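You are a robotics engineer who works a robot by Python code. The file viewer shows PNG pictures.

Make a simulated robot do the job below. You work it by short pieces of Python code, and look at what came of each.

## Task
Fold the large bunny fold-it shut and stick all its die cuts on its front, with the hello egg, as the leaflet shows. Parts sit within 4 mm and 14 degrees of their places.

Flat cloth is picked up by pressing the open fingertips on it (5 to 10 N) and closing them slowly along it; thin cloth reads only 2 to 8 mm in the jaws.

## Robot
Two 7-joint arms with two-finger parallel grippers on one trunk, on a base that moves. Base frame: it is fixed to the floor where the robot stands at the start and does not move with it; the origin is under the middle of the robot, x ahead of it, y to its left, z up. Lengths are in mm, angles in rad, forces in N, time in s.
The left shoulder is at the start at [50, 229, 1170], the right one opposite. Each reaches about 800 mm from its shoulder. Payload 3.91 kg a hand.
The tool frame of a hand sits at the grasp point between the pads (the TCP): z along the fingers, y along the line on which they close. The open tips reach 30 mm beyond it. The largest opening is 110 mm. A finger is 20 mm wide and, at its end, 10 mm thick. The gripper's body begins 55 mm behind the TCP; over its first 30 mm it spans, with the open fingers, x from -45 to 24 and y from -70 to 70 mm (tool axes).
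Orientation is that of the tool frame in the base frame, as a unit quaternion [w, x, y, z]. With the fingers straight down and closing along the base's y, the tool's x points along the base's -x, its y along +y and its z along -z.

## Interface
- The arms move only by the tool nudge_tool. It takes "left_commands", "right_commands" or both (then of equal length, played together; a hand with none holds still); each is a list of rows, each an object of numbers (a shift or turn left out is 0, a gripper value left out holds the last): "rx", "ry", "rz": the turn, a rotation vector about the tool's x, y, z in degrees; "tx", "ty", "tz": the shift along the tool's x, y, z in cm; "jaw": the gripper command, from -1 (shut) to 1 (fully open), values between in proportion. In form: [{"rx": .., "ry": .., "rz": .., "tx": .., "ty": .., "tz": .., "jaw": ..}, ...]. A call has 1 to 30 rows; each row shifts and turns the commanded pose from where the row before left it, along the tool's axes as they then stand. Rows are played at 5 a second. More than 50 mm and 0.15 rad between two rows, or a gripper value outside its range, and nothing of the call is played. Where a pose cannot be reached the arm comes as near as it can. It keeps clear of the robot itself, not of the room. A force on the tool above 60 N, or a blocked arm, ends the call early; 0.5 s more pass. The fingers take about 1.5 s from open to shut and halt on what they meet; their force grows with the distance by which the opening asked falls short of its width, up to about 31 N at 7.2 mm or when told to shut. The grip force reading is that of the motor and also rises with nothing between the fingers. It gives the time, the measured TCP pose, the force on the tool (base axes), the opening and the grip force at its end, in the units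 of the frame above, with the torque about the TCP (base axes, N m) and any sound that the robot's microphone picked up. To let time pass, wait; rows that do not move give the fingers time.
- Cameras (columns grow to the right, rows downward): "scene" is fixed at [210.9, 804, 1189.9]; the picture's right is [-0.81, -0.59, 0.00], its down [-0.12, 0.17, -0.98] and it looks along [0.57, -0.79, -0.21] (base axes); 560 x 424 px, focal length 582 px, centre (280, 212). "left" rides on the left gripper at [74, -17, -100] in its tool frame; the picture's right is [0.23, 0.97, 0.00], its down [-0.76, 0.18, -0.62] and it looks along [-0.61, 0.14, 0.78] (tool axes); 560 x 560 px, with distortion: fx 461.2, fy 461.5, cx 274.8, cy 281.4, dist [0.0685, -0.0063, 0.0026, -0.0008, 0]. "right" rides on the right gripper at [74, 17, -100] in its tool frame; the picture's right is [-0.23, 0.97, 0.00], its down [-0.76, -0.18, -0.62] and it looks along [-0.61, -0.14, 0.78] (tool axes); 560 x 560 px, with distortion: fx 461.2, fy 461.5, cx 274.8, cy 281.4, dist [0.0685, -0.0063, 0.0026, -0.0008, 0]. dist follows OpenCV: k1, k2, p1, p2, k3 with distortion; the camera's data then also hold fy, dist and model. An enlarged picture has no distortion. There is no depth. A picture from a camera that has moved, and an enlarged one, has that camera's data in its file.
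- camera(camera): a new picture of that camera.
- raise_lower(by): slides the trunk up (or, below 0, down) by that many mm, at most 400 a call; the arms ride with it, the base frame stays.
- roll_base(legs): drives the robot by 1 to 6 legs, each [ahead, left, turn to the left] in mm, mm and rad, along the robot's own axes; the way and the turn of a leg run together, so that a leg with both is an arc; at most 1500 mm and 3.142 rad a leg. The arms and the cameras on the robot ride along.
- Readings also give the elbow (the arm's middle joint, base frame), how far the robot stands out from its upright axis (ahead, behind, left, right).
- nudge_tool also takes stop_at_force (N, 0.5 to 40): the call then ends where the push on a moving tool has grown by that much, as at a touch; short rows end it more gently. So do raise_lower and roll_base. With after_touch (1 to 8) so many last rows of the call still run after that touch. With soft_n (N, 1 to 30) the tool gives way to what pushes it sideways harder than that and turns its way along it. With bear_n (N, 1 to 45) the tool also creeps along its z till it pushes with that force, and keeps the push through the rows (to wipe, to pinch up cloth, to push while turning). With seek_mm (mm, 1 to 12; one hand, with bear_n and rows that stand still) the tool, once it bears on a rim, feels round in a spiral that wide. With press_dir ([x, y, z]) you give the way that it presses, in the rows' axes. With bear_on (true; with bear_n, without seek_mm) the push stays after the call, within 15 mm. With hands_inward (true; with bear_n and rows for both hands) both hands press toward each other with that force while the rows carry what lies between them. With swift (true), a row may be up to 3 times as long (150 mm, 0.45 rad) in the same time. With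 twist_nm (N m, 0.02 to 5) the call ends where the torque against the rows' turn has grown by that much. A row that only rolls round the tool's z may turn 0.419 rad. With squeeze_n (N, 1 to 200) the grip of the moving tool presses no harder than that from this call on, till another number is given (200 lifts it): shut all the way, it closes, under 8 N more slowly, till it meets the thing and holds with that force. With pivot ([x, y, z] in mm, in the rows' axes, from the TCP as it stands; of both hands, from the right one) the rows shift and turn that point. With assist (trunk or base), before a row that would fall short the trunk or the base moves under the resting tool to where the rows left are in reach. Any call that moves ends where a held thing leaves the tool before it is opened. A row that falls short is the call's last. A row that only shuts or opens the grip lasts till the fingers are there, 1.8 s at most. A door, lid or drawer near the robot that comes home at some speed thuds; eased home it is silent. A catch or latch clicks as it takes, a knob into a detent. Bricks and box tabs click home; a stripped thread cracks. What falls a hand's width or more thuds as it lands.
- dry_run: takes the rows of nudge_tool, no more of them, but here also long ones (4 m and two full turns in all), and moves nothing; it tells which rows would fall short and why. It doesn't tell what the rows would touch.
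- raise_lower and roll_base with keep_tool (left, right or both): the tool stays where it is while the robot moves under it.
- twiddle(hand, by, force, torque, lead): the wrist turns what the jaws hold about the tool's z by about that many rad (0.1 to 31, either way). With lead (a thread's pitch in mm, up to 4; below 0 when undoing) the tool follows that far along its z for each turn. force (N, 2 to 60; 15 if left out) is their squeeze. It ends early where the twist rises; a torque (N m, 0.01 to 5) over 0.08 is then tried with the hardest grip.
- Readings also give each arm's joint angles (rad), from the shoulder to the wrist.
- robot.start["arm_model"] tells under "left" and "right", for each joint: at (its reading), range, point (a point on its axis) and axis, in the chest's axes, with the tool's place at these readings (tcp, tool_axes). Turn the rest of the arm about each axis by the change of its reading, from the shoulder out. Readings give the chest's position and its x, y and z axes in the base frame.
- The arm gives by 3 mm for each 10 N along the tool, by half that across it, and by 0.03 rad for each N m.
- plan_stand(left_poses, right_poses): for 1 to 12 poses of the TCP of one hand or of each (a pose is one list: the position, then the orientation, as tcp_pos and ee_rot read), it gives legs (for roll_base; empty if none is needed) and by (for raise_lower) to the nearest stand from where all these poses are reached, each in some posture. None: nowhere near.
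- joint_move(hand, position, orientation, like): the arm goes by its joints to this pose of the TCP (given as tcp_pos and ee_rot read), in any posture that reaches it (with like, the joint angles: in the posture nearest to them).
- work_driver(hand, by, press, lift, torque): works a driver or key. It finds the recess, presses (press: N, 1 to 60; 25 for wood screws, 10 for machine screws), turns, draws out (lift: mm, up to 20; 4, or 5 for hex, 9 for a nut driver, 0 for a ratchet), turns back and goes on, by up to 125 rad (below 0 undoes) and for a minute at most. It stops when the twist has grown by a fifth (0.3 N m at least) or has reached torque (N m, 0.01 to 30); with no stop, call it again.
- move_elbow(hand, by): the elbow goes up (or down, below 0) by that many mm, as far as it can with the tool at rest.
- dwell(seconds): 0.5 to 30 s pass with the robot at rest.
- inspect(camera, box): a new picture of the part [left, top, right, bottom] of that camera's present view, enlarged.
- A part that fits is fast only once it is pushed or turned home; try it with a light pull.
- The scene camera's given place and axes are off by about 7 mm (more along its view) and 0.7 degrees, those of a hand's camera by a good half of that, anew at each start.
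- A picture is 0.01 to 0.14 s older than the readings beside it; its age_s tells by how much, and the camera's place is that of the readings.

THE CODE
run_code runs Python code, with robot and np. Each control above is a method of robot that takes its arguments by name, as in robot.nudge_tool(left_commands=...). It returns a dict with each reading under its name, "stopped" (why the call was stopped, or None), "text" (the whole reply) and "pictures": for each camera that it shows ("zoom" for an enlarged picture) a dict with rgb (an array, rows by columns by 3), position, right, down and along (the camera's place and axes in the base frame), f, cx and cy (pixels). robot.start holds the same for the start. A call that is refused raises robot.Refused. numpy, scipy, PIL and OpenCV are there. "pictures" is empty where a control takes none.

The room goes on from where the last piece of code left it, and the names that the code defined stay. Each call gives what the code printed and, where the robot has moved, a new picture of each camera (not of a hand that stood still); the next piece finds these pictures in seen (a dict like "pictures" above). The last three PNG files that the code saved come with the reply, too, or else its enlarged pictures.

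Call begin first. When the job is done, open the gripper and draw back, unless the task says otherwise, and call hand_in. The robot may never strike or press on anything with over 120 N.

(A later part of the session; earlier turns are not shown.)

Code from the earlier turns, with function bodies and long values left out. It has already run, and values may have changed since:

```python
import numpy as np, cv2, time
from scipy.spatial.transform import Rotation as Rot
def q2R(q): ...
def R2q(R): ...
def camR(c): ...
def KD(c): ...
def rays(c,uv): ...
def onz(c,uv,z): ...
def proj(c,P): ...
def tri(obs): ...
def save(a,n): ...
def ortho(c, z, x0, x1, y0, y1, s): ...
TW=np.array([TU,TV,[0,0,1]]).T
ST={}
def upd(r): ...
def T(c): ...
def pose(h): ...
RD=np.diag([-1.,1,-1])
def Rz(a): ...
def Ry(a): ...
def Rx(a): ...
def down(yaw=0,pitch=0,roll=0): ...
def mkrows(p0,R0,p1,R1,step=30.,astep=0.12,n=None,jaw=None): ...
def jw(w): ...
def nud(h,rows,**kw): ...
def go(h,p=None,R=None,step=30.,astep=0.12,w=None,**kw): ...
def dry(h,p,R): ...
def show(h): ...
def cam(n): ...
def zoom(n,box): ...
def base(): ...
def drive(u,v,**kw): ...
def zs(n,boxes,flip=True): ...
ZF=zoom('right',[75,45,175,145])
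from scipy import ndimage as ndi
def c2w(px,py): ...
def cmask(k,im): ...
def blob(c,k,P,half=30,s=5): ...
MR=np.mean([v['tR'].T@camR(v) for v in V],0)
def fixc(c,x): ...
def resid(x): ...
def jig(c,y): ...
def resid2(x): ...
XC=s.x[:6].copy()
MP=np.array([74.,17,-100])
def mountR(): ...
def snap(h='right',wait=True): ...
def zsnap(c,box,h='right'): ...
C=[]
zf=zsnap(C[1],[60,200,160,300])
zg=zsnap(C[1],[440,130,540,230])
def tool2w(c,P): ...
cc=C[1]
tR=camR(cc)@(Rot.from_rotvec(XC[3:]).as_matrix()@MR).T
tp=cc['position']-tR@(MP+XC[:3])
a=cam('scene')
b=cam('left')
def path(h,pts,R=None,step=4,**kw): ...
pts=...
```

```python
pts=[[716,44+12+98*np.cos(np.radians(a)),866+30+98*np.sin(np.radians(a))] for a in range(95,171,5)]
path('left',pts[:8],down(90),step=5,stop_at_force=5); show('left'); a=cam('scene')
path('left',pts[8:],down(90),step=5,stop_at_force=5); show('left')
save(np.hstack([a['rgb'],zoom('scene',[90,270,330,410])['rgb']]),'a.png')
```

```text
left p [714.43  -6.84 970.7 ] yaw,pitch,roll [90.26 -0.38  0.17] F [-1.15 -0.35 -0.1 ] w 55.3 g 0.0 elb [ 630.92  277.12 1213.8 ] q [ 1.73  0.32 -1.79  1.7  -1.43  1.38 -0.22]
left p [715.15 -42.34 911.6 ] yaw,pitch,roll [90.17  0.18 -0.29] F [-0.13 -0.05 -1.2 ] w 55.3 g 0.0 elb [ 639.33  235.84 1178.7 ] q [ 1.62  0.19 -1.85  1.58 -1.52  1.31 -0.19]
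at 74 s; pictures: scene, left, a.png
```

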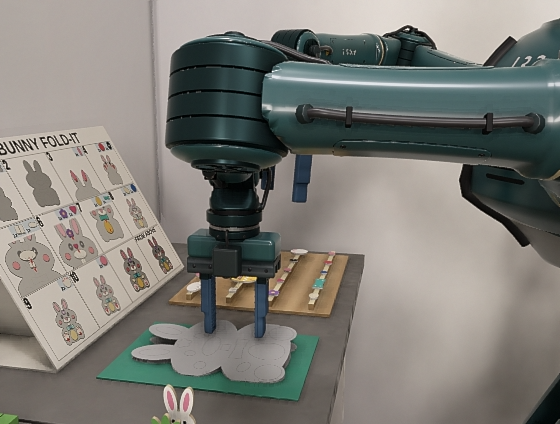

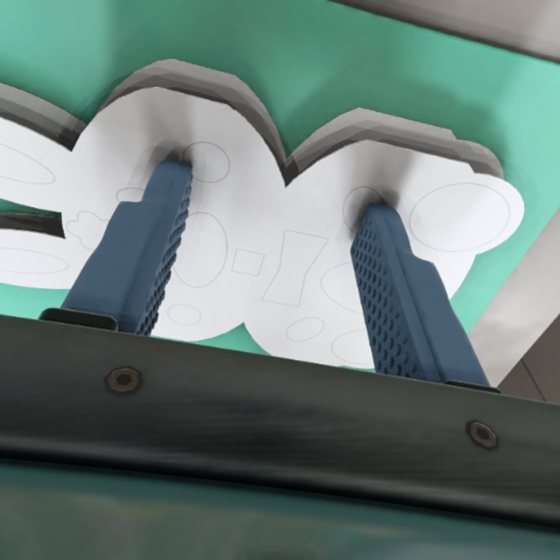

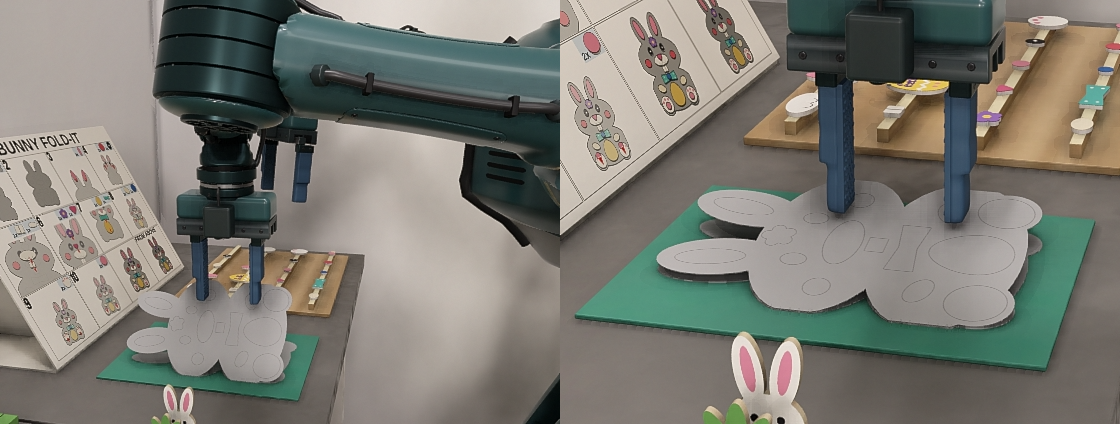

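```python
path('left',[[715.5,-43,885]],down(90),step=1.5,stop_at_force=5); show('left')
r=nud('left',[{}]*5,bear_n=8); show('left'); print(r['text'])
a=zoom('scene',[90,290,330,410])
go('left',[715.5,-43,950],down(90),step=4); upd(robot.dwell(seconds=2)); show('left')
save(np.hstack([a['rgb'],zoom('scene',[90,290,330,410])['rgb']]),'a.png')
```

```text
STOPPED stopped in row 16 (left hand): the force on the tool changed by as much as was asked; the commanded pose now lies on the row's line, as far along as the tool got
left p [716.97 -41.97 894.1 ] yaw,pitch,roll [89.75 -0.    0.  ] F [-1.48  0.14  1.  ] w 55.3 g 0.0 elb [ 643.33  233.77 1170.4 ] q [ 1.59  0.19 -1.87  1.57 -1.54  1.28 -0.2 ]
left p [716.93 -42.06 894.  ] yaw,pitch,roll [89.75 -0.    0.  ] F [-1.13  0.41  8.6 ] w 55.6 g 0.0 elb [ 639.52  235.54 1167.3 ] q [ 1.59  0.18 -1.87  1.57 -1.55  1.28 -0.2 ]
clock: 78.3
left_tcp_pos: [668.0, 263.7, 894.0]
left_ee_rot: [0.0, 0.842, -0.54, 0.0]
left_force: [-1.2, -0.1, 8.6]
left_mean force: [-1.27, 0.26, 7.35]
left_wrist_torque: [0.04, 0.01, -0.02]
left_width: 55.6
left_gripper_force: 0.0
left_joint angles: [1.592, 0.185, -1.866, 1.566, -1.546, 1.281, -0.199]
left_elbow: [480.9, 482.9, 1167.3]
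right_tcp_pos: [726.4, 72.3, 1059.6]
right_ee_rot: [0.037, -0.5, 0.865, 0.022]
right_force: [-0.3, -0.4, 0.1]
right_mean force: [-0.2, -0.01, -0.07]
right_wrist_torque: [-0.02, 0.01, 0.02]
right_width: 109.9
right_gripper_force: 0.0
right_joint angles: [2.046, 0.939, -1.866, 2.032, -1.316, 1.457, -2.71]
right_elbow: [673.5, -238.5, 1253.1]
left joints allow a turn about the tool's z of: [2.793, -3.142]
trunk travel left (down, up): [-389.0, 114.0]
robot x, y, heading: [271.7, 90.9, 0.435]
stands out: [490.0, 295.0, 329.0, 534.0]
chest position: [268.3, 89.1, 1168.2]
chest axes: [[0.9081, 0.4189, 0.0007], [-0.4189, 0.9081, -0.0001], [-0.0007, -0.0002, 1.0]]
left p [715.98 -43.17 947.  ] yaw,pitch,roll [89.75  0.03  0.16] F [ 0.23 -0.22  0.2 ] w 55.2 g 0.1 elb [ 638.47  240.65 1195.9 ] q [ 1.68  0.2  -1.8   1.6  -1.47  1.36 -0.2 ]
at 84 s; pictures: scene, left, a.png
```

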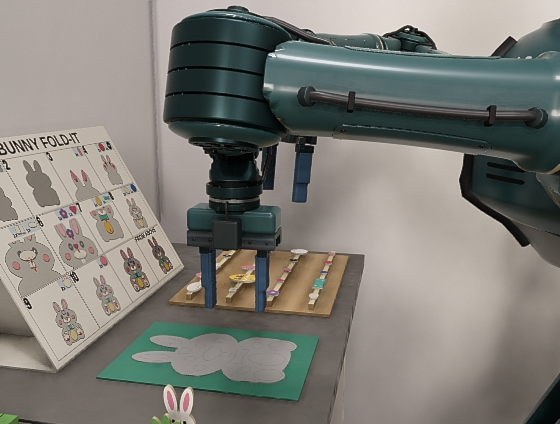

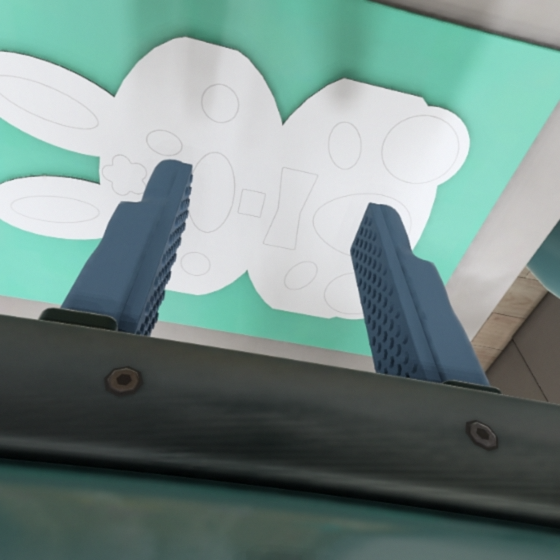

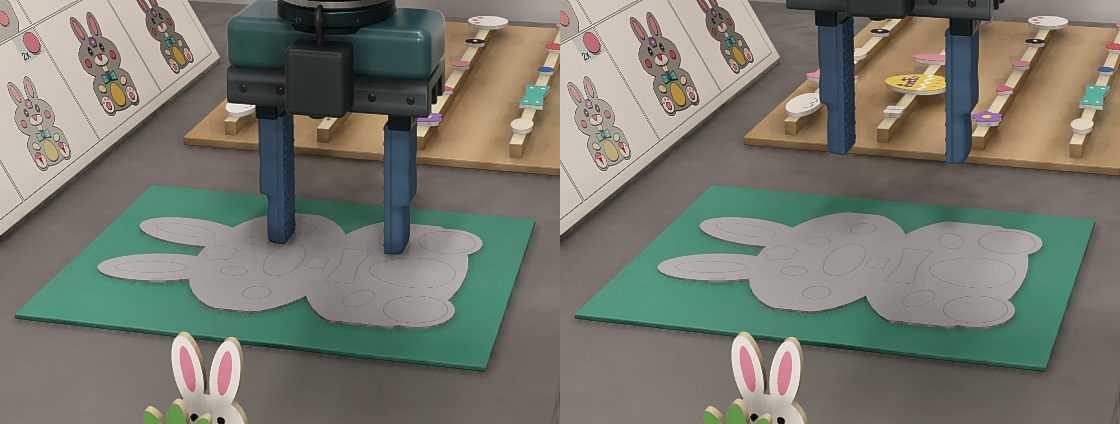

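```python
go('left',[715,-20,1050],down(90)); go('left',[660,240,1200],down(30),w=110); show('left')
go('right',[740,-50,1040],down(0,-22)); show('right')
c=snap(); CARD=c
def mosaic(c,z,x0,x1,y0,y1,s,nx=2,ny=2,h='right'):
    out=np.zeros((int((x1-x0)*s),int((y1-y0)*s),3),np.uint8); H,Wd=out.shape[:2]; Zs=[]
    for i in range(nx):
        for j in range(ny):
            xa,xb=x1-(x1-x0)*(i+1)/nx,x1-(x1-x0)*i/nx; ya,yb=y1-(y1-y0)*(j+1)/ny,y1-(y1-y0)*j/ny
            uv=proj(c,[[xa,ya,z],[xa,yb,z],[xb,ya,z],[xb,yb,z]]); lo=uv.min(0)-4; hi=uv.max(0)+4
            m=(lo+hi)/2; hw=max((hi-lo).max()/2,46); hw=min(hw,279); m=np.clip(m,hw,560-hw)
            zz=zsnap(c,[m[0]-hw,m[1]-hw,m[0]+hw,m[1]+hw],h); Zs.append(zz)
            o=ortho(zz,z,x0,x1,y0,y1,s); sl=(slice(H*i//nx,H*(i+1)//nx),slice(Wd*j//ny,Wd*(j+1)//ny)); out[sl]=o[sl]
    return out
M1=mosaic(c,864,630,850,-90,60,5,3,2); save(M1,'a.png')
```

```text
left p [ 655.33  242.53 1198.6 ] yaw,pitch,roll [29.87  0.05  0.1 ] F [ 0.09 -0.04 -0.2 ] w 109.8 g 0.1 elb [ 474.16  450.98 1274.1 ] q [ 2.22  1.03 -1.63  1.88 -1.09  1.93 -1.69]
right p [ 741.46  -50.25 1040.8 ] yaw,pitch,roll [  0.51 -21.98  -0.01] F [0.53 0.19 0.4 ] w 109.9 g 0.0 elb [ 632.27 -286.21 1247.6 ] q [ 1.85  0.15 -1.87  1.19 -0.9   1.67 -2.17]
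at 91 s; pictures: scene, right, left, a.png
```

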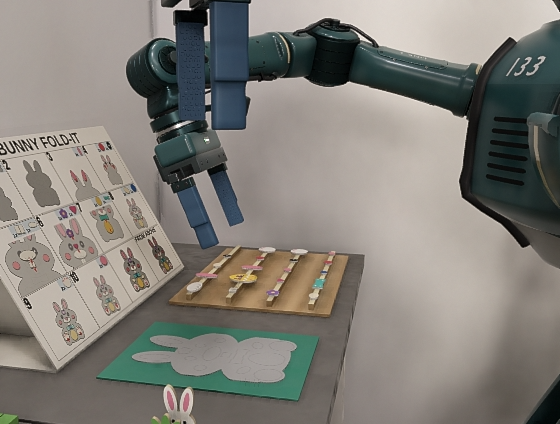

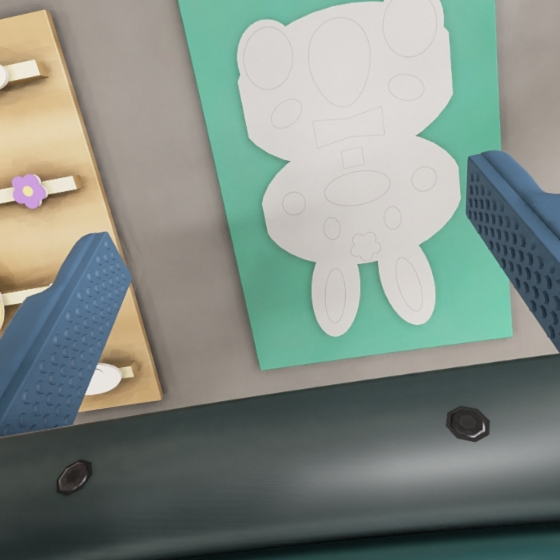

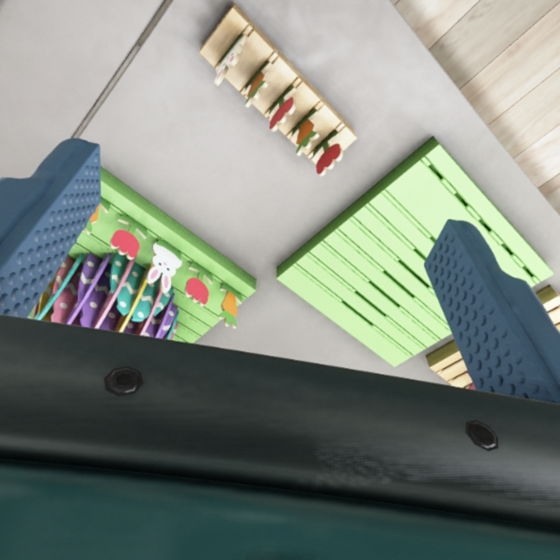

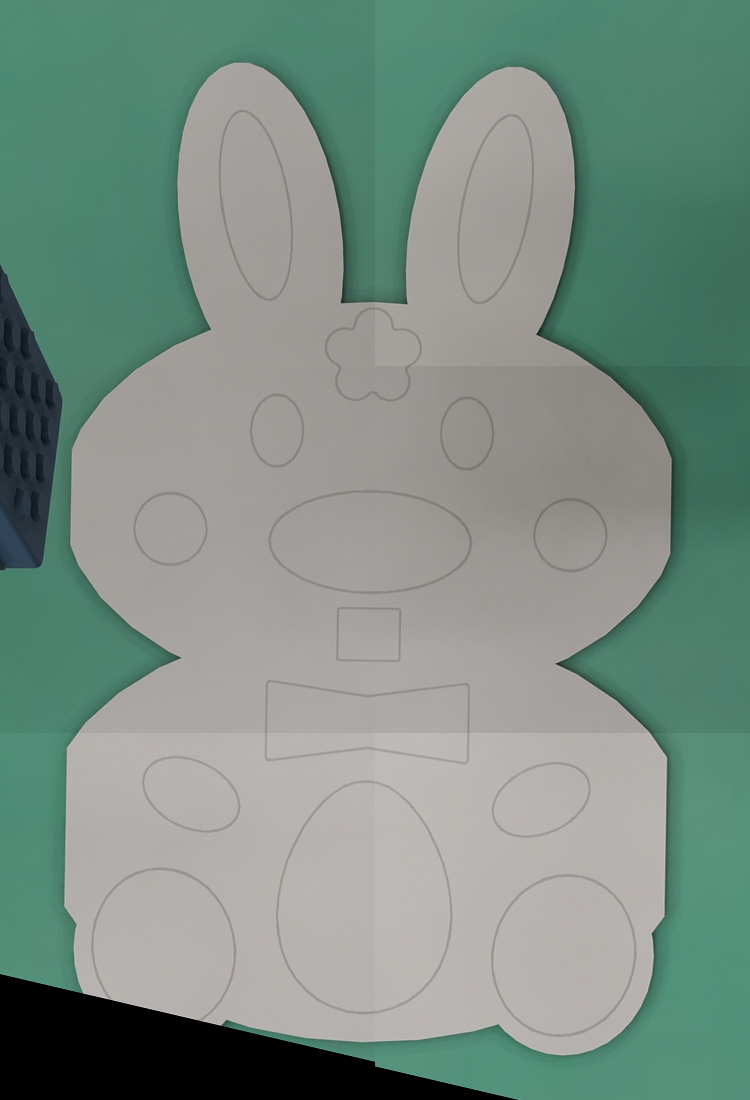

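```python
g=cv2.cvtColor(M1,cv2.COLOR_RGB2GRAY).astype('f4'); ridge=cv2.GaussianBlur(g,(0,0),4)-cv2.GaussianBlur(g,(0,0),1)
def fit_ell(cx,cy,a,b,ang):
    for it in range(3):
        pts=[]
        for t in np.linspace(0,2*np.pi,90,endpoint=False):
            A=np.radians(ang); d=np.array([[np.cos(A),-np.sin(A)],[np.sin(A),np.cos(A)]])@[a*np.cos(t),b*np.sin(t)]; n=d/np.linalg.norm(d)
            ss=np.arange(-6,6.1,.5); P=np.array([cx,cy])+d+ss[:,None]*n; v=ndi.map_coordinates(ridge,[P[:,1],P[:,0]],order=1)
            if 2<v.max()<15: pts.append(P[v.argmax()])
        (cx,cy),(a,b),ang=cv2.fitEllipse(np.array(pts,'f4')); a/=2; b/=2
    return cx,cy,a,b,ang
E={'earL':(256,205,34,96,-9),'earR':(496,209,34,96,11),'eyeL':(277,430,26,36,0),'eyeR':(467,433,26,36,0),'chkL':(170,528,36,36,0),'chkR':(570,535,36,36,0),'muz':(370,542,101,51,1),'pawL':(191,794,51,33,26),'pawR':(541,799,51,33,-24),'footL':(163,949,71,81,-11),'footR':(564,955,71,81,13)}
def m2w(px,py): return np.array([850-(py+.5)/5,60-(px+.5)/5])
OUT={}
for k,v in E.items():
    e=fit_ell(*v); OUT[k]=m2w(e[0],e[1]); print(k,OUT[k],'size',e[2]*.4,e[3]*.4,'ang',e[4])
# leaflet homography
src_=np.array([[353,431],[260,453],[324,338],[249,355],[357.5,285],[199,322],[293,378],[269,260],[324,173],[185,206],[261,222]],'f4')
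dst_=np.array([[256,205],[496,209],[277,430],[467,433.5],[170.5,528.5],[570.5,535],[373,356],[369,634],[191,794],[541,799.5],[367.5,722]],'f4')
H,_=cv2.findHomography(src_,dst_); print(cv2.perspectiveTransform(src_[None],H)[0]-dst_)
Wp=cv2.warpPerspective(ZF['rgb'],H,(750,1100),flags=cv2.INTER_CUBIC); Wp2=Wp.copy(); Wp2[(ridge>3)&(ridge<15)]=(0,255,255)
save(np.hstack([Wp,Wp2]),'a.png')
```

```text
earL [808.93   8.85] size 13.319293212890626 38.014208984375 ang 170.88360595703125
earR [808.18 -39.13] size 13.3314208984375 38.01048278808594 ang 10.953780174255371
eyeL [763.89   4.57] size 10.369072723388673 14.27655487060547 ang 0.9328440427780151
eyeR [763.29 -33.4 ] size 10.38510971069336 14.291232299804689 ang 0.7807619571685791
chkL [744.23  25.89] size 14.308003234863282 14.359576416015626 ang 98.07106018066406
chkR [742.96 -54.07] size 14.333999633789062 14.348426818847656 ang 101.39654541015625
muz [741.59 -14.06] size 20.256028747558595 40.13815002441407 ang 90.80870819091797
pawL [691.12  21.76] size 13.280137634277345 20.30965270996094 ang 115.55797576904297
pawR [690.01 -48.24] size 13.260414123535156 20.329817199707033 ang 66.31971740722656
footL [660.19  27.26] size 28.354284667968752 32.297418212890626 ang 168.931396484375
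footR [658.9  -52.74] size 28.368362426757812 32.298605346679686 ang 12.856282234191895
[[ 0.9  -0.  ]
 [-1.67 -1.26]
 [ 0.65 -0.4 ]
 [ 0.74  0.32]
 [-1.32  0.08]
 [ 0.04  0.43]
 [ 0.8   1.69]
 [-0.43 -0.51]
 [ 0.06 -0.07]
 [ 0.18 -0.01]
 [ 0.04 -0.28]]
at 91 s; pictures: a.png
```

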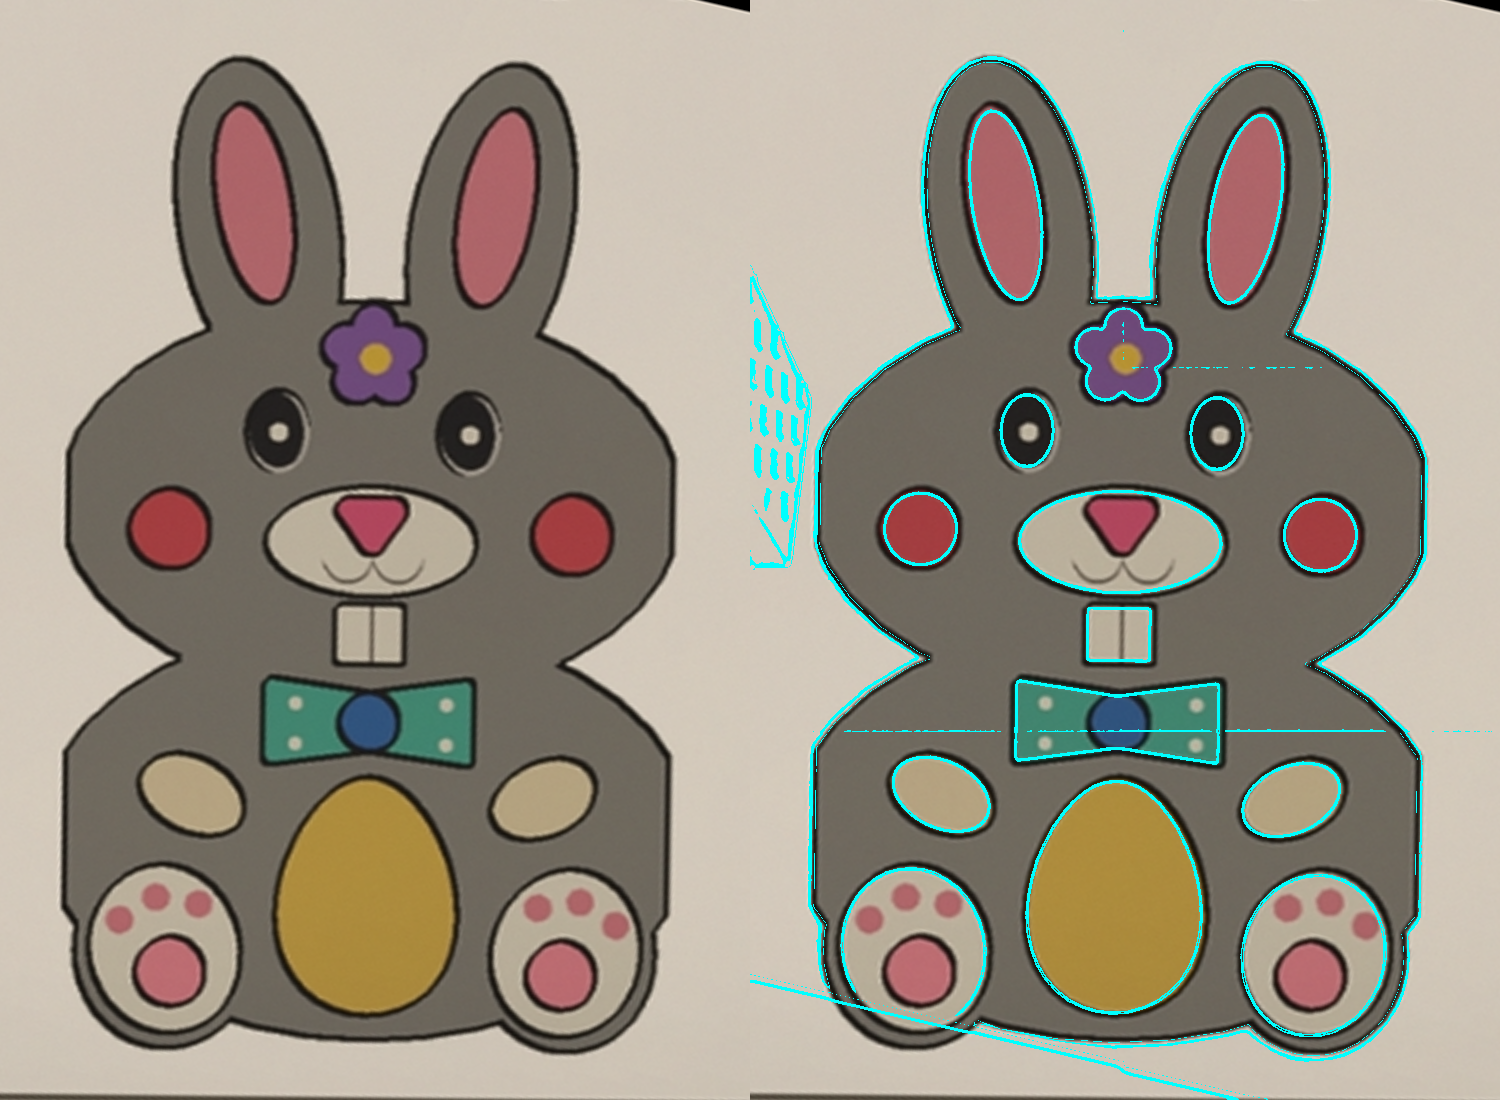

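```python
src4=r'''
from scipy import ndimage as ndi
from scipy.optimize import least_squares
def ell(w,h,n=72):
    t=np.linspace(0,2*np.pi,n,endpoint=False); return np.c_[w/2*np.cos(t),h/2*np.sin(t)]
def dens(P,d=0.8):
    P=np.array(P,float); o=[]
    for p,q in zip(P,np.roll(P,-1,0)):
        n=max(1,int(np.linalg.norm(q-p)/d)); o+=[p+(q-p)*(i+.5)/n for i in range(n)]
    return np.array(o)
def flower():
    t=np.linspace(0,2*np.pi,120,endpoint=False); o=[]
    for a in t:
        d=np.array([np.cos(a),np.sin(a)]); best=0
        for k in range(5):
            c=6.1*np.array([np.cos(np.pi/2+k*2*np.pi/5),np.sin(np.pi/2+k*2*np.pi/5)]); b=d@c; D=b*b-c@c+4.5**2
            if D>0: best=max(best,b+np.sqrt(D))
        o.append(d*best)
    return np.array(o)
def egg():
    t=np.linspace(0,2*np.pi,90,endpoint=False); return np.c_[18*np.cos(t)*(1-0.14*np.sin(t)),24*np.sin(t)]
SH={'ear':ell(15,40),'eye':ell(12,16),'chk':ell(16,16),'muz':ell(42,22),'paw':ell(22,15),'foot':ell(30,34),'knot':ell(12,12),'pad':ell(14,14),
    'teeth':dens([(7,-6),(7,6),(-7,6),(-7,-6)]),'bow':dens([(21,-9),(21,9),(0,6),(-21,9),(-21,-9),(0,-6)]),'egg':egg(),'flow':flower(),
    'nose':dens([(1,-5.7),(7,3),(6,5.6),(-6,5.6),(-7,3),(-1,-5.7)])}
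def ab2uv(P,c,ang):   # (right, up) of a thing at c, turned by ang (ccw from above) -> (u,v)
    P=np.atleast_2d(P); q=np.c_[P[:,1],-P[:,0]]; return q@Rz(ang)[:2,:2].T+np.array(c[:2])
CA=-0.9; CO=np.array([741.59,-14.06]); ZC=864.
TG={'earL':(-24,67,10),'earR':(24,67,-10),'eyeL':(-19,22,0),'eyeR':(19,22,0),'chkL':(-40,2,0),'chkR':(40,2,0),'muz':(0,0,0),'teeth':(0,-18.5,0),
    'nose':(0,3.4,0),'flow':(0,37,0),'bow':(0,-36,0),'egg':(0,-71,0),'knot':(0,-36,0),'pawL':(-35,-51,-25),'pawR':(35,-51,25),'footL':(-40,-82,12),'footR':(40,-82,-12),'padL':(-39.2,-86.1,0),'padR':(39.2,-86.1,0)}
RK={'pawL':(0,0),'bow':(0,1),'knot':(0,2),'chkL':(0,3),'padL':(0,4),'flow':(1,0),'nose':(1,1),'padR':(1,2),'eyeL':(1,3),'footL':(1,4),'teeth':(2,0),'egg':(2,1),'earL':(2,2),'chkR':(2,3),'footR':(2,4),'muz':(3,0),'earR':(3,1),'pawR':(3,2),'eyeR':(3,3)}
def kind(k): return k[:-1] if k[-1] in 'LR' else k
RO=np.array([700.73,-334.75]); RA=-0.9; ZR=880.5
def rackpos(k): i,j=RK[k]; return ab2uv([(j-2)*61.,(i-1)*65.],RO,RA)[0]
def target(k): a,b,t=TG[k]; return ab2uv([a,b],CO,CA)[0],CA+t
def toolof(c):   # tool pose that goes with this picture's camera pose
    tR=camR(c)@(Rot.from_rotvec(XC[3:]).as_matrix()@mountR()).T; return c['position']-tR@(MP+XC[:3]),tR
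def yawof(R): return Rot.from_matrix(R@RD.T).as_euler('ZYX',degrees=True)[0]
def zaround(c,P,half):
    uv=proj(c,[[P[0]+a*half,P[1]+b*half,P[2]] for a in (-1,1) for b in (-1,1)]); lo,hi=uv.min(0),uv.max(0)
    hw=min(max((hi-lo).max()/2+3,47),279); m=np.clip((lo+hi)/2,hw,560-hw)
    return zsnap(c,[m[0]-hw,m[1]-hw,m[0]+hw,m[1]+hw])
def sample(c,P):
    uv=proj(c,P); im=c['rgb'].astype('f4')
    return np.stack([ndi.map_coordinates(im[...,k],[uv[:,1],uv[:,0]],order=1,cval=np.nan) for k in range(3)],1)
def normals(P):
    t=np.roll(P,-1,0)-np.roll(P,1,0); n=np.c_[t[:,1],-t[:,0]]; n/=np.linalg.norm(n,axis=1)[:,None]
    return n*np.sign(np.sum(n*(P-P.mean(0))))
def oimg(c,z,ctr,half,s=8,conts=()):
    im=ortho(c,z,ctr[0]-half,ctr[0]+half,ctr[1]-half,ctr[1]+half,s).copy()
    for P,col in conts:
        for p in P: cv2.circle(im,(int(round(((ctr[1]+half-p[1])*s-.5)*4)),int(round(((ctr[0]+half-p[0])*s-.5)*4))),4,col,-1,cv2.LINE_AA,2)
    return im
def fitpart(c,k,ctr,ang,z,rng=4.,fixang=False):
    # best place of the shape: colour step across its rim, with the inside of the part's own colour
    S=SH[kind(k)]; N=normals(S); half=np.abs(S).max()+rng+4; s=8
    im=cv2.GaussianBlur(ortho(c,z,ctr[0]-half,ctr[0]+half,ctr[1]-half,ctr[1]+half,s).astype('f4'),(0,0),0.8)
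    def smp(P): 
        mx=((ctr[1]+half-P[...,1])*s-.5).astype('f4'); my=((ctr[0]+half-P[...,0])*s-.5).astype('f4')
        return cv2.remap(im,mx,my,cv2.INTER_LINEAR)
    def score(D,a):
        I=smp(ab2uv(S-0.35*N,ctr,a)[None]+D[:,None]); O=smp(ab2uv(S+0.35*N,ctr,a)[None]+D[:,None])
        med=np.median(I,1,keepdims=True); di=np.linalg.norm(I-med,axis=2); do=np.linalg.norm(O-med,axis=2)
        return (np.minimum(do,35)-np.minimum(di,35)).mean(1)
    best=(np.zeros(2),ang,-1e9)
    for r,st,ar,ast in ((rng,.3,9,3),(.5,.1,2,.5)):
        g=np.arange(-r,r+1e-6,st); D=np.array([(x,y) for x in g for y in g])+best[0]; a0=best[1]; best=(best[0],a0,-1e9)
        for a in ([a0] if fixang or kind(k) in ('chk','pad','knot') else np.arange(a0-ar,a0+ar+.01,ast)):
            sc_=score(D,a); i=sc_.argmax()
            if sc_[i]>best[2]: best=(D[i],a,sc_[i])
    return np.array(ctr[:2])+best[0],best[1],best[2]
def rel(h,d=(0,0,0),dyaw=0,step=10,w=None,hold=0,**kw):
    p,R=pose(h); rows=mkrows(p,R,p+np.array(d,float),Rz(dyaw)@R,step,0.12,jaw=None if w is None else jw(w))+[{}]*hold
    for i in range(0,len(rows),30):
        r=nud(h,rows[i:i+30],**kw)
        if r['stopped']: break
    return r
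def Fz(sec=0.5):
    r=upd(robot.dwell(seconds=sec)); return np.array(r['right_mean force'])@TW
'''
open('h4.py','w').write(src4); exec(src4)
k='earL'; P=rackpos(k); print(P)
go('right',[P[0],P[1],1000],down(RA),w=30); go('right',[P[0],P[1],925],down(RA),step=15); show('right'); print(ST['stands out'])
c=snap(); z=zaround(c,[*P,ZR],28); f=fitpart(z,k,P,RA,ZR); tp,tR=toolof(c); print(f,tp,yawof(tR))
save(np.hstack([z['rgb'],oimg(z,ZR,P,35,8,[(ab2uv(SH['ear'],f[0],f[1]),(0,255,0))])]),'a.png')
```

```text
[ 765.72 -335.77]
right p [ 766.56 -339.62  923.7 ] yaw,pitch,roll [-1.11 -0.16 -0.2 ] F [-0.37 -1.04  0.8 ] w 30.5 g 0.2 elb [ 527.43 -495.2  1210.6 ] q [ 1.82  0.92 -2.1   1.64 -1.44  1.24 -2.46]
[533.0, 295.0, 548.0, 536.0]
(array([ 766.62, -335.47]), np.float64(-0.9000000000000004), np.float32(19.654793)) [ 767.11 -338.74  924.2 ] -0.9492891218444749
at 95 s; pictures: scene, right, a.png
```

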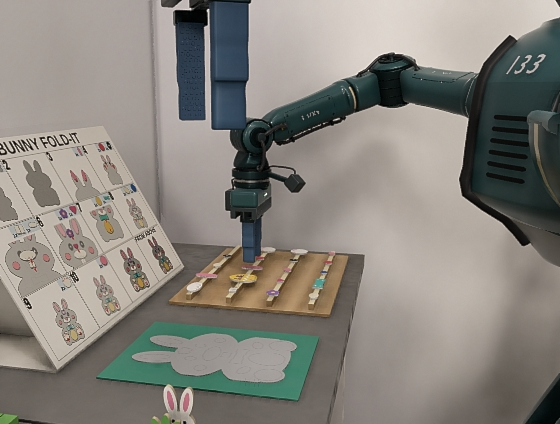

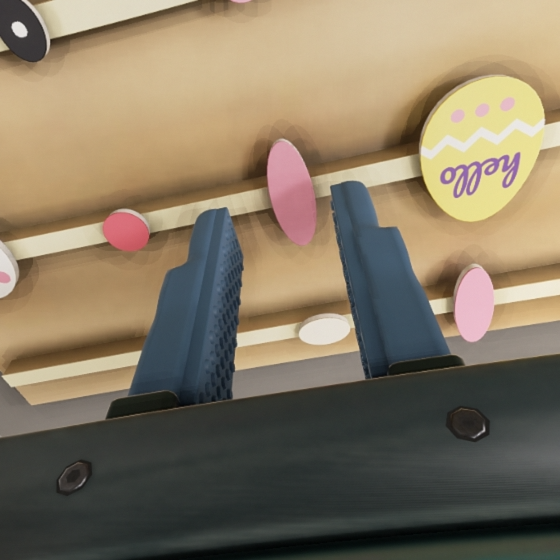

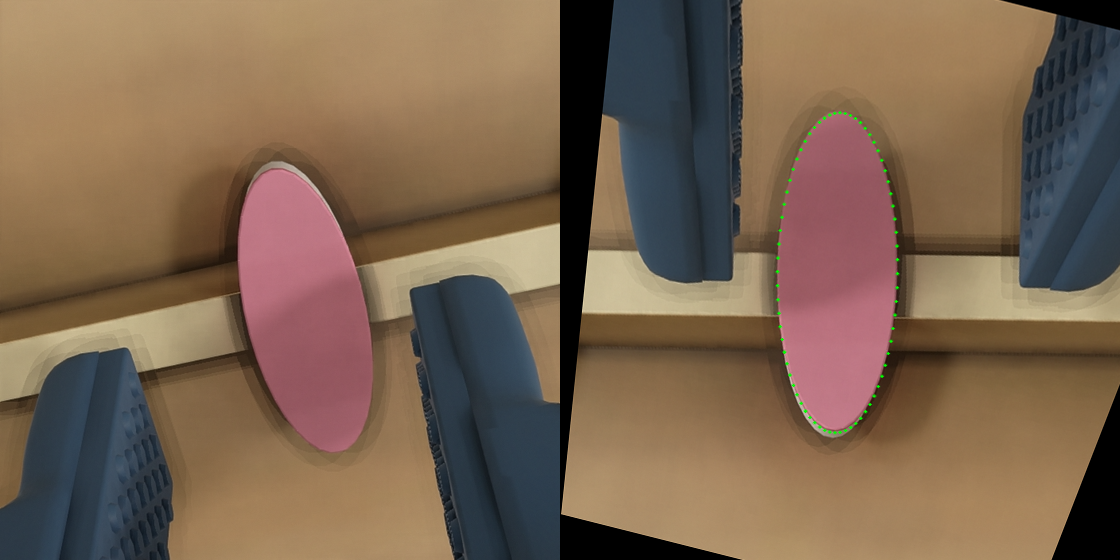

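```python
rel('right',[*(f[0]-tp[:2]),-8],step=4); show('right')
c=snap(); z=zaround(c,[*P,ZR],28); f=fitpart(z,k,P,RA,ZR); tp,tR=toolof(c); print(f,tp,yawof(tR))
rel('right',[*(f[0]-tp[:2]),-4],step=2); show('right')
r=rel('right',[0,0,-9],step=0.5,stop_at_force=2.5); show('right'); print(Fz()); show('right')
c=snap(); z=zaround(c,[*P,ZR],28); tp,tR=toolof(c); print(tp)
sc=cam('scene'); uv=proj(sc,[*P,ZR])[0]; zs_=zoom('scene',[uv[0]-47,uv[1]-45,uv[0]+47,uv[1]+26])
save(z['rgb'],'a.png'); save(zs_['rgb'],'b.png')
```

```text
right p [ 765.79 -334.41  917.3 ] yaw,pitch,roll [-1.11 -0.16 -0.2 ] F [0.97 0.65 0.6 ] w 30.5 g 0.0 elb [ 533.28 -494.72 1208.6 ] q [ 1.8   0.91 -2.1   1.64 -1.45  1.23 -2.45]
(array([ 767.42, -334.47]), np.float64(0.09999999999999964), np.float32(16.381052)) [ 767.74 -333.8   917.67] -1.0465432493136648
right p [ 765.2  -335.68  911.1 ] yaw,pitch,roll [-1.11 -0.16 -0.2 ] F [0.47 0.77 0.9 ] w 30.5 g 0.0 elb [ 531.08 -492.81 1206.3 ] q [ 1.79  0.91 -2.1   1.64 -1.45  1.22 -2.45]
STOPPED stopped in row 16 (right hand): the force on the tool changed by as much as was asked; the commanded pose now lies on the row's line, as far along as the tool got
right p [ 766.57 -335.33  905.5 ] yaw,pitch,roll [-1.11 -0.16 -0.2 ] F [-0.79 -0.52  0.9 ] w 30.5 g 0.1 elb [ 533.14 -492.89 1201.1 ] q [ 1.78  0.9  -2.1   1.63 -1.46  1.2  -2.45]
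[-0.05  0.09  0.26]
right p [ 766.75 -335.19  905.5 ] yaw,pitch,roll [-1.11 -0.16 -0.2 ] F [0.26 0.32 0.  ] w 30.5 g 0.0 elb [ 533.14 -492.89 1201.1 ] q [ 1.78  0.9  -2.1   1.63 -1.46  1.2  -2.45]
[ 766.53 -333.8   907.47]
at 102 s; pictures: scene, right, a.png, b.png
```

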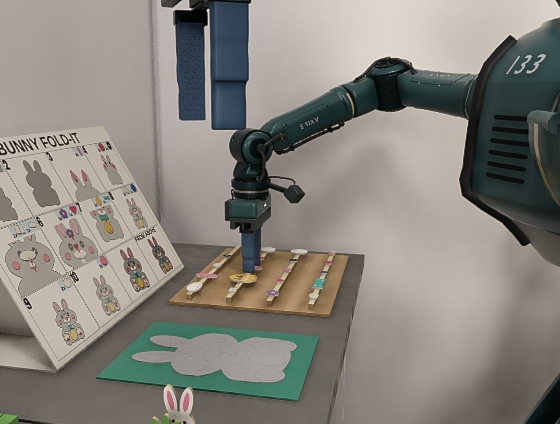

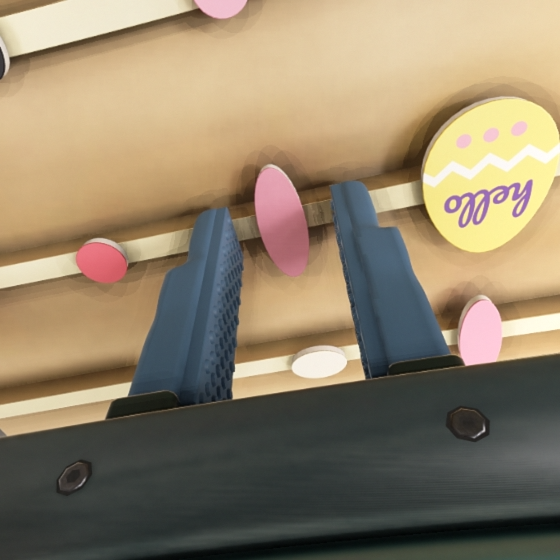

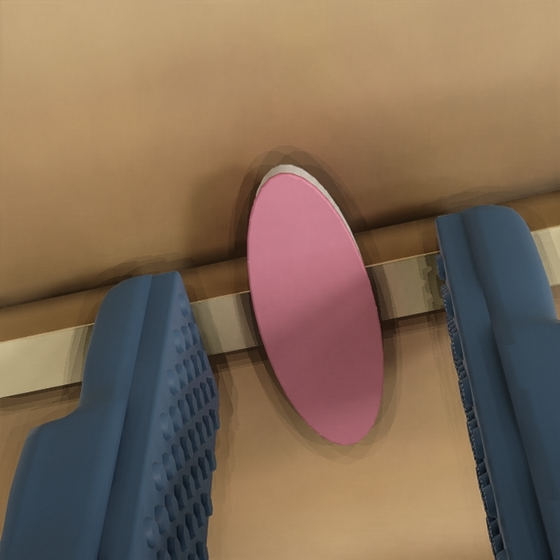

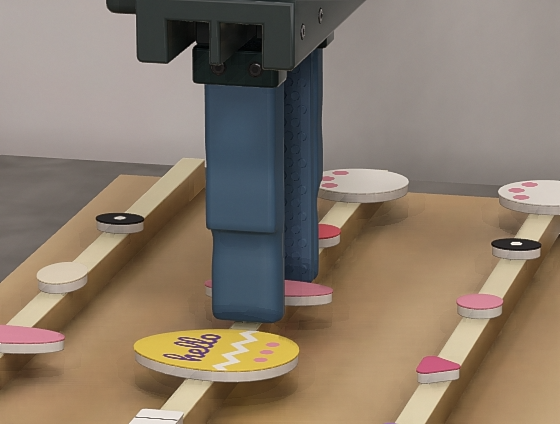

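```python
rel('right',[0,0,0.6],step=1)
r=nud('right',[dict(jaw=-1)]+[{}]*4,squeeze_n=8); show('right')
c=snap(); z1=zaround(c,[*P,ZR],28)
r=rel('right',[0,0,4],step=0.5); show('right')
r=rel('right',[0,0,16],step=3); show('right')
c=snap(); tp,tR=toolof(c); zt=tp[2]-30+2.9
z2=zaround(c,[*tp[:2],zt],28); f=fitpart(z2,k,tp,RA,zt); print(f,tp,yawof(tR),'offset',f[0]-tp[:2])
sc=cam('scene'); uv=proj(sc,[*P,zt])[0]; zs_=zoom('scene',[uv[0]-47,uv[1]-45,uv[0]+47,uv[1]+26])
save(np.hstack([z1['rgb'],z2['rgb'],oimg(z2,zt,tp,35,8,[(ab2uv(SH['ear'],f[0],f[1]),(0,255,0))])]),'a.png'); save(zs_['rgb'],'b.png')
```

```text
right p [ 766.71 -335.5   905.5 ] yaw,pitch,roll [-1.11 -0.16 -0.2 ] F [-0.76 -1.63  0.6 ] w 14.4 g 5.4 elb [ 533.14 -492.89 1201.1 ] q [ 1.78  0.9  -2.1   1.63 -1.46  1.21 -2.45]
right p [ 765.05 -335.28  910.7 ] yaw,pitch,roll [-1.11 -0.16 -0.2 ] F [0.43 0.46 0.1 ] w 14.4 g 4.9 elb [ 535.74 -493.21 1202.6 ] q [ 1.79  0.91 -2.1   1.64 -1.46  1.22 -2.45]
right p [ 766.51 -334.75  927.1 ] yaw,pitch,roll [-1.11 -0.16 -0.2 ] F [-0.16  0.85 -0.4 ] w 14.4 g 5.5 elb [ 529.74 -494.73 1208.  ] q [ 1.82  0.92 -2.08  1.65 -1.44  1.25 -2.46]
(array([ 766.24, -334.98]), np.float64(-2.4000000000000004), np.float32(5.0507355)) [ 766.84 -334.68  927.23] -1.0000755309840192 offset [-0.6 -0.3]
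at 109 s; pictures: scene, right, a.png, b.png
```

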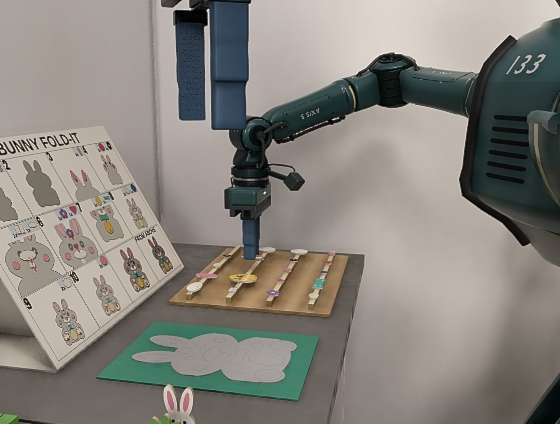

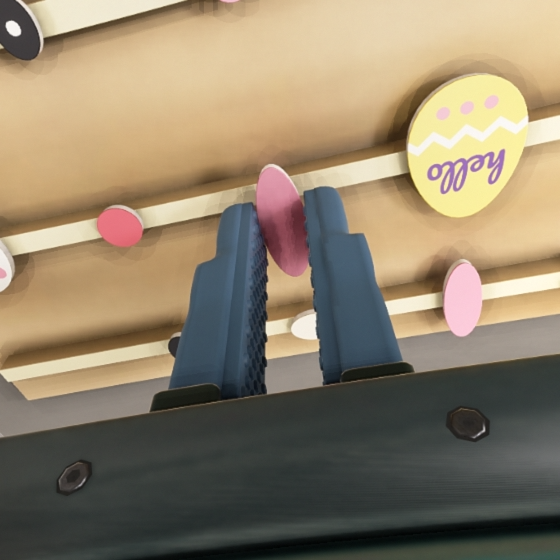

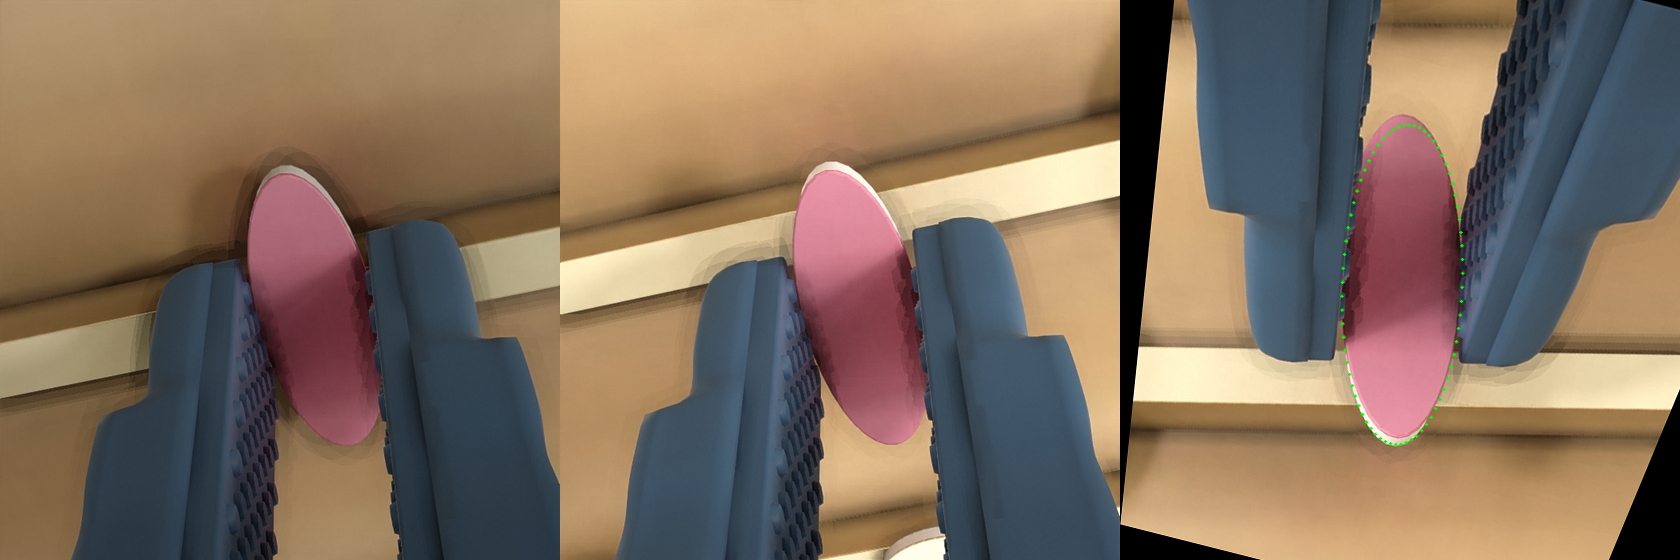

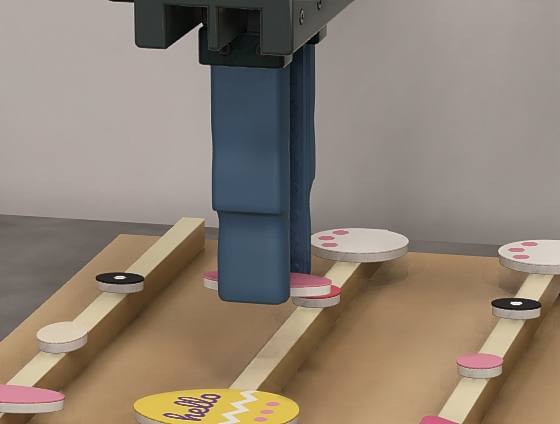

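```python
fM=M1.astype('f4'); gr=(fM[...,1]-fM[...,0])/(fM[...,1]+fM[...,0]+1)
mk=(cv2.GaussianBlur(gr,(0,0),1)<0.10)&(fM.sum(2)>200); mk=ndi.binary_opening(mk,iterations=3); lab,n=ndi.label(mk); mk=ndi.binary_fill_holes(lab==lab[542,370])
cn=max(cv2.findContours(mk.astype('u1'),cv2.RETR_EXTERNAL,cv2.CHAIN_APPROX_NONE)[0],key=len)[:,0].astype(float)
cn=ndi.gaussian_filter1d(cn,3,axis=0,mode='wrap')[::6]; SIL=np.array([m2w(*p) for p in cn]); SN=normals(SIL); SIL=SIL+0.1*SN
okk=~((cn[:,1]>975+cn[:,0]*0.235-12)); SIL,SN=SIL[okk],SN[okk]; print(len(SIL))
src5=r'''
def cardfit(c):
    # correction of the camera's pose (shift, turn about z) that puts the card's rim on the model
    x=np.zeros(4); c0=c
    def app(x,c=c0):
        d=dict(c); d['position']=c['position']+x[:3]; d['right'],d['down'],d['along']=(Rz(x[3])@camR(c)).T; return d
    for rng in (4,1.5):
        cc=app(x); near=np.sum(SN*(cc['position'][:2]-SIL),1)>0; zz=np.where(near,ZC-1.0,ZC)
        ss=np.arange(-rng-1,rng+1.01,.1); Q=SIL[:,None]+ss[None,:,None]*SN[:,None]; Q=np.concatenate([Q,np.broadcast_to(zz[:,None,None],Q.shape[:2]+(1,))],2)
        I=sample(cc,Q.reshape(-1,3)).reshape(len(SIL),-1,3); G=(I[...,1]-I[...,0])/(I[...,1]+I[...,0]+1); B=(I[...,2]-I[...,1])/(I[...,2]+I[...,1]+1)
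        gi,go_=G[:,:6].mean(1),G[:,-6:].mean(1); ok=np.isfinite(G).all(1)&(np.abs(gi)<0.06)&(go_>0.12)&(B[:,-6:].mean(1)<-0.02)&(I[:,:6].mean((1,2))>70)
        idx=np.nonzero(ok)[0]; uv=[]
        for i in idx:
            j=np.argmax(G[i]>(gi[i]+go_[i])/2); uv.append(Q[i,j]-np.r_[SN[i]*.05,0])
        uv=proj(cc,np.array(uv))
        def res(x):
            d=rays(app(x),uv); p=app(x)['position']; Pq=p+d*((zz[idx]-p[2])/d[:,2])[:,None]
            return np.r_[np.sum((Pq[:,:2]-SIL[idx])*SN[idx],1)/0.4,x/[2,2,.35,.15]]
        s=least_squares(res,x,loss='soft_l1'); x=s.x
    return x,app,len(idx),float(np.median(np.abs(s.fun[:-4]))*.4)
def feat(im):
    L=np.log(im.astype('f4')+8); return np.stack([(L[...,0]-L[...,1])*1.0,(L[...,2]-L[...,1])*1.0,L.mean(-1)*0.35],-1).astype('f4')
def fitpart(c,k,ctr,ang,z,rng=3.,fixang=False):
    S=SH[kind(k)]; N=normals(S); half=np.abs(S).max()+rng+4; s=8
    im=feat(cv2.GaussianBlur(ortho(c,z,ctr[0]-half,ctr[0]+half,ctr[1]-half,ctr[1]+half,s).astype('f4'),(0,0),0.8))
    def smp(P): return cv2.remap(im,((ctr[1]+half-P[...,1])*s-.5).astype('f4'),((ctr[0]+half-P[...,0])*s-.5).astype('f4'),cv2.INTER_LINEAR)
    def score(D,a):
        I=smp(ab2uv(S-0.3*N,ctr,a)[None]+D[:,None]); O=smp(ab2uv(S+0.3*N,ctr,a)[None]+D[:,None]); J=smp(ab2uv(S-1.8*N,ctr,a)[None]+D[:,None])
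        return (np.minimum(np.linalg.norm(O-I,axis=2),.25)-np.minimum(np.linalg.norm(I-J,axis=2),.25)).mean(1)
    best=(np.zeros(2),ang,-1e9)
    for r,st,ar,ast in ((rng,.25,8,2),(.4,.1,1.5,.5)):
        g=np.arange(-r,r+1e-6,st); D=np.array([(x,y) for x in g for y in g])+best[0]; a0=best[1]; best=(best[0],a0,-1e9)
        for a in ([a0] if fixang or kind(k) in ('chk','pad','knot') else np.arange(a0-ar,a0+ar+.01,ast)):
            sc_=score(D,a); i=sc_.argmax()
            if sc_[i]>best[2]: best=(D[i],a,float(sc_[i]))
    return np.array(ctr[:2])+best[0],round(float(best[1]),1),round(best[2],3)
'''
open('h5.py','w').write(src5); exec(src5)
f=fitpart(z2,k,tp,RA,zt); print(f,f[0]-tp[:2])
HELD=dict(k=k,off=(tR.T@np.r_[f[0]-tp[:2],zt-tp[2]]),ang=f[1]-yawof(tR)); print(HELD)
tg,ta=target(k); print(tg,ta)
rel('right',[0,0,25],step=10)
print(dry('right',[*tg,950],down(ta)))
go('right',[*tg,950],down(ta),step=20); go('right',[*tg,906],down(ta),step=8); show('right')
c=snap(); x,app,n,e=cardfit(c); print(x,n,e); c2=app(x); tp,tR=toolof(c2); print(tp,yawof(tR))
z=app(x,zaround(c,[*tg,ZC],30))
save(oimg(z,ZC,tg,35,8,[(ab2uv(SH['ear'],tg,ta),(0,255,0)),(SIL,(255,0,0))]),'a.png')
```

```text
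496
(array([ 767.34, -334.78]), -0.9, 0.15) [ 0.5 -0.1]
{'k': 'earL', 'off': array([-0.62, -0.01, 27.1 ]), 'ang': np.float64(0.10007553098401922)}
[808.96   8.88] 9.1
every row is in reach
right p [806.4   10.56 906.2 ] yaw,pitch,roll [ 8.93  0.11 -0.03] F [-0.3  -0.41 -0.7 ] w 14.4 g 5.3 elb [ 643.2  -226.79 1174.1 ] q [ 1.61 -0.05 -1.93  1.02 -1.34  1.29 -2.27]
[ 0.85  0.23 -1.74  0.  ] 180 0.06323759391620425
[808.77  10.61 904.31] 8.962237346354167
at 117 s; pictures: scene, right, a.png
```

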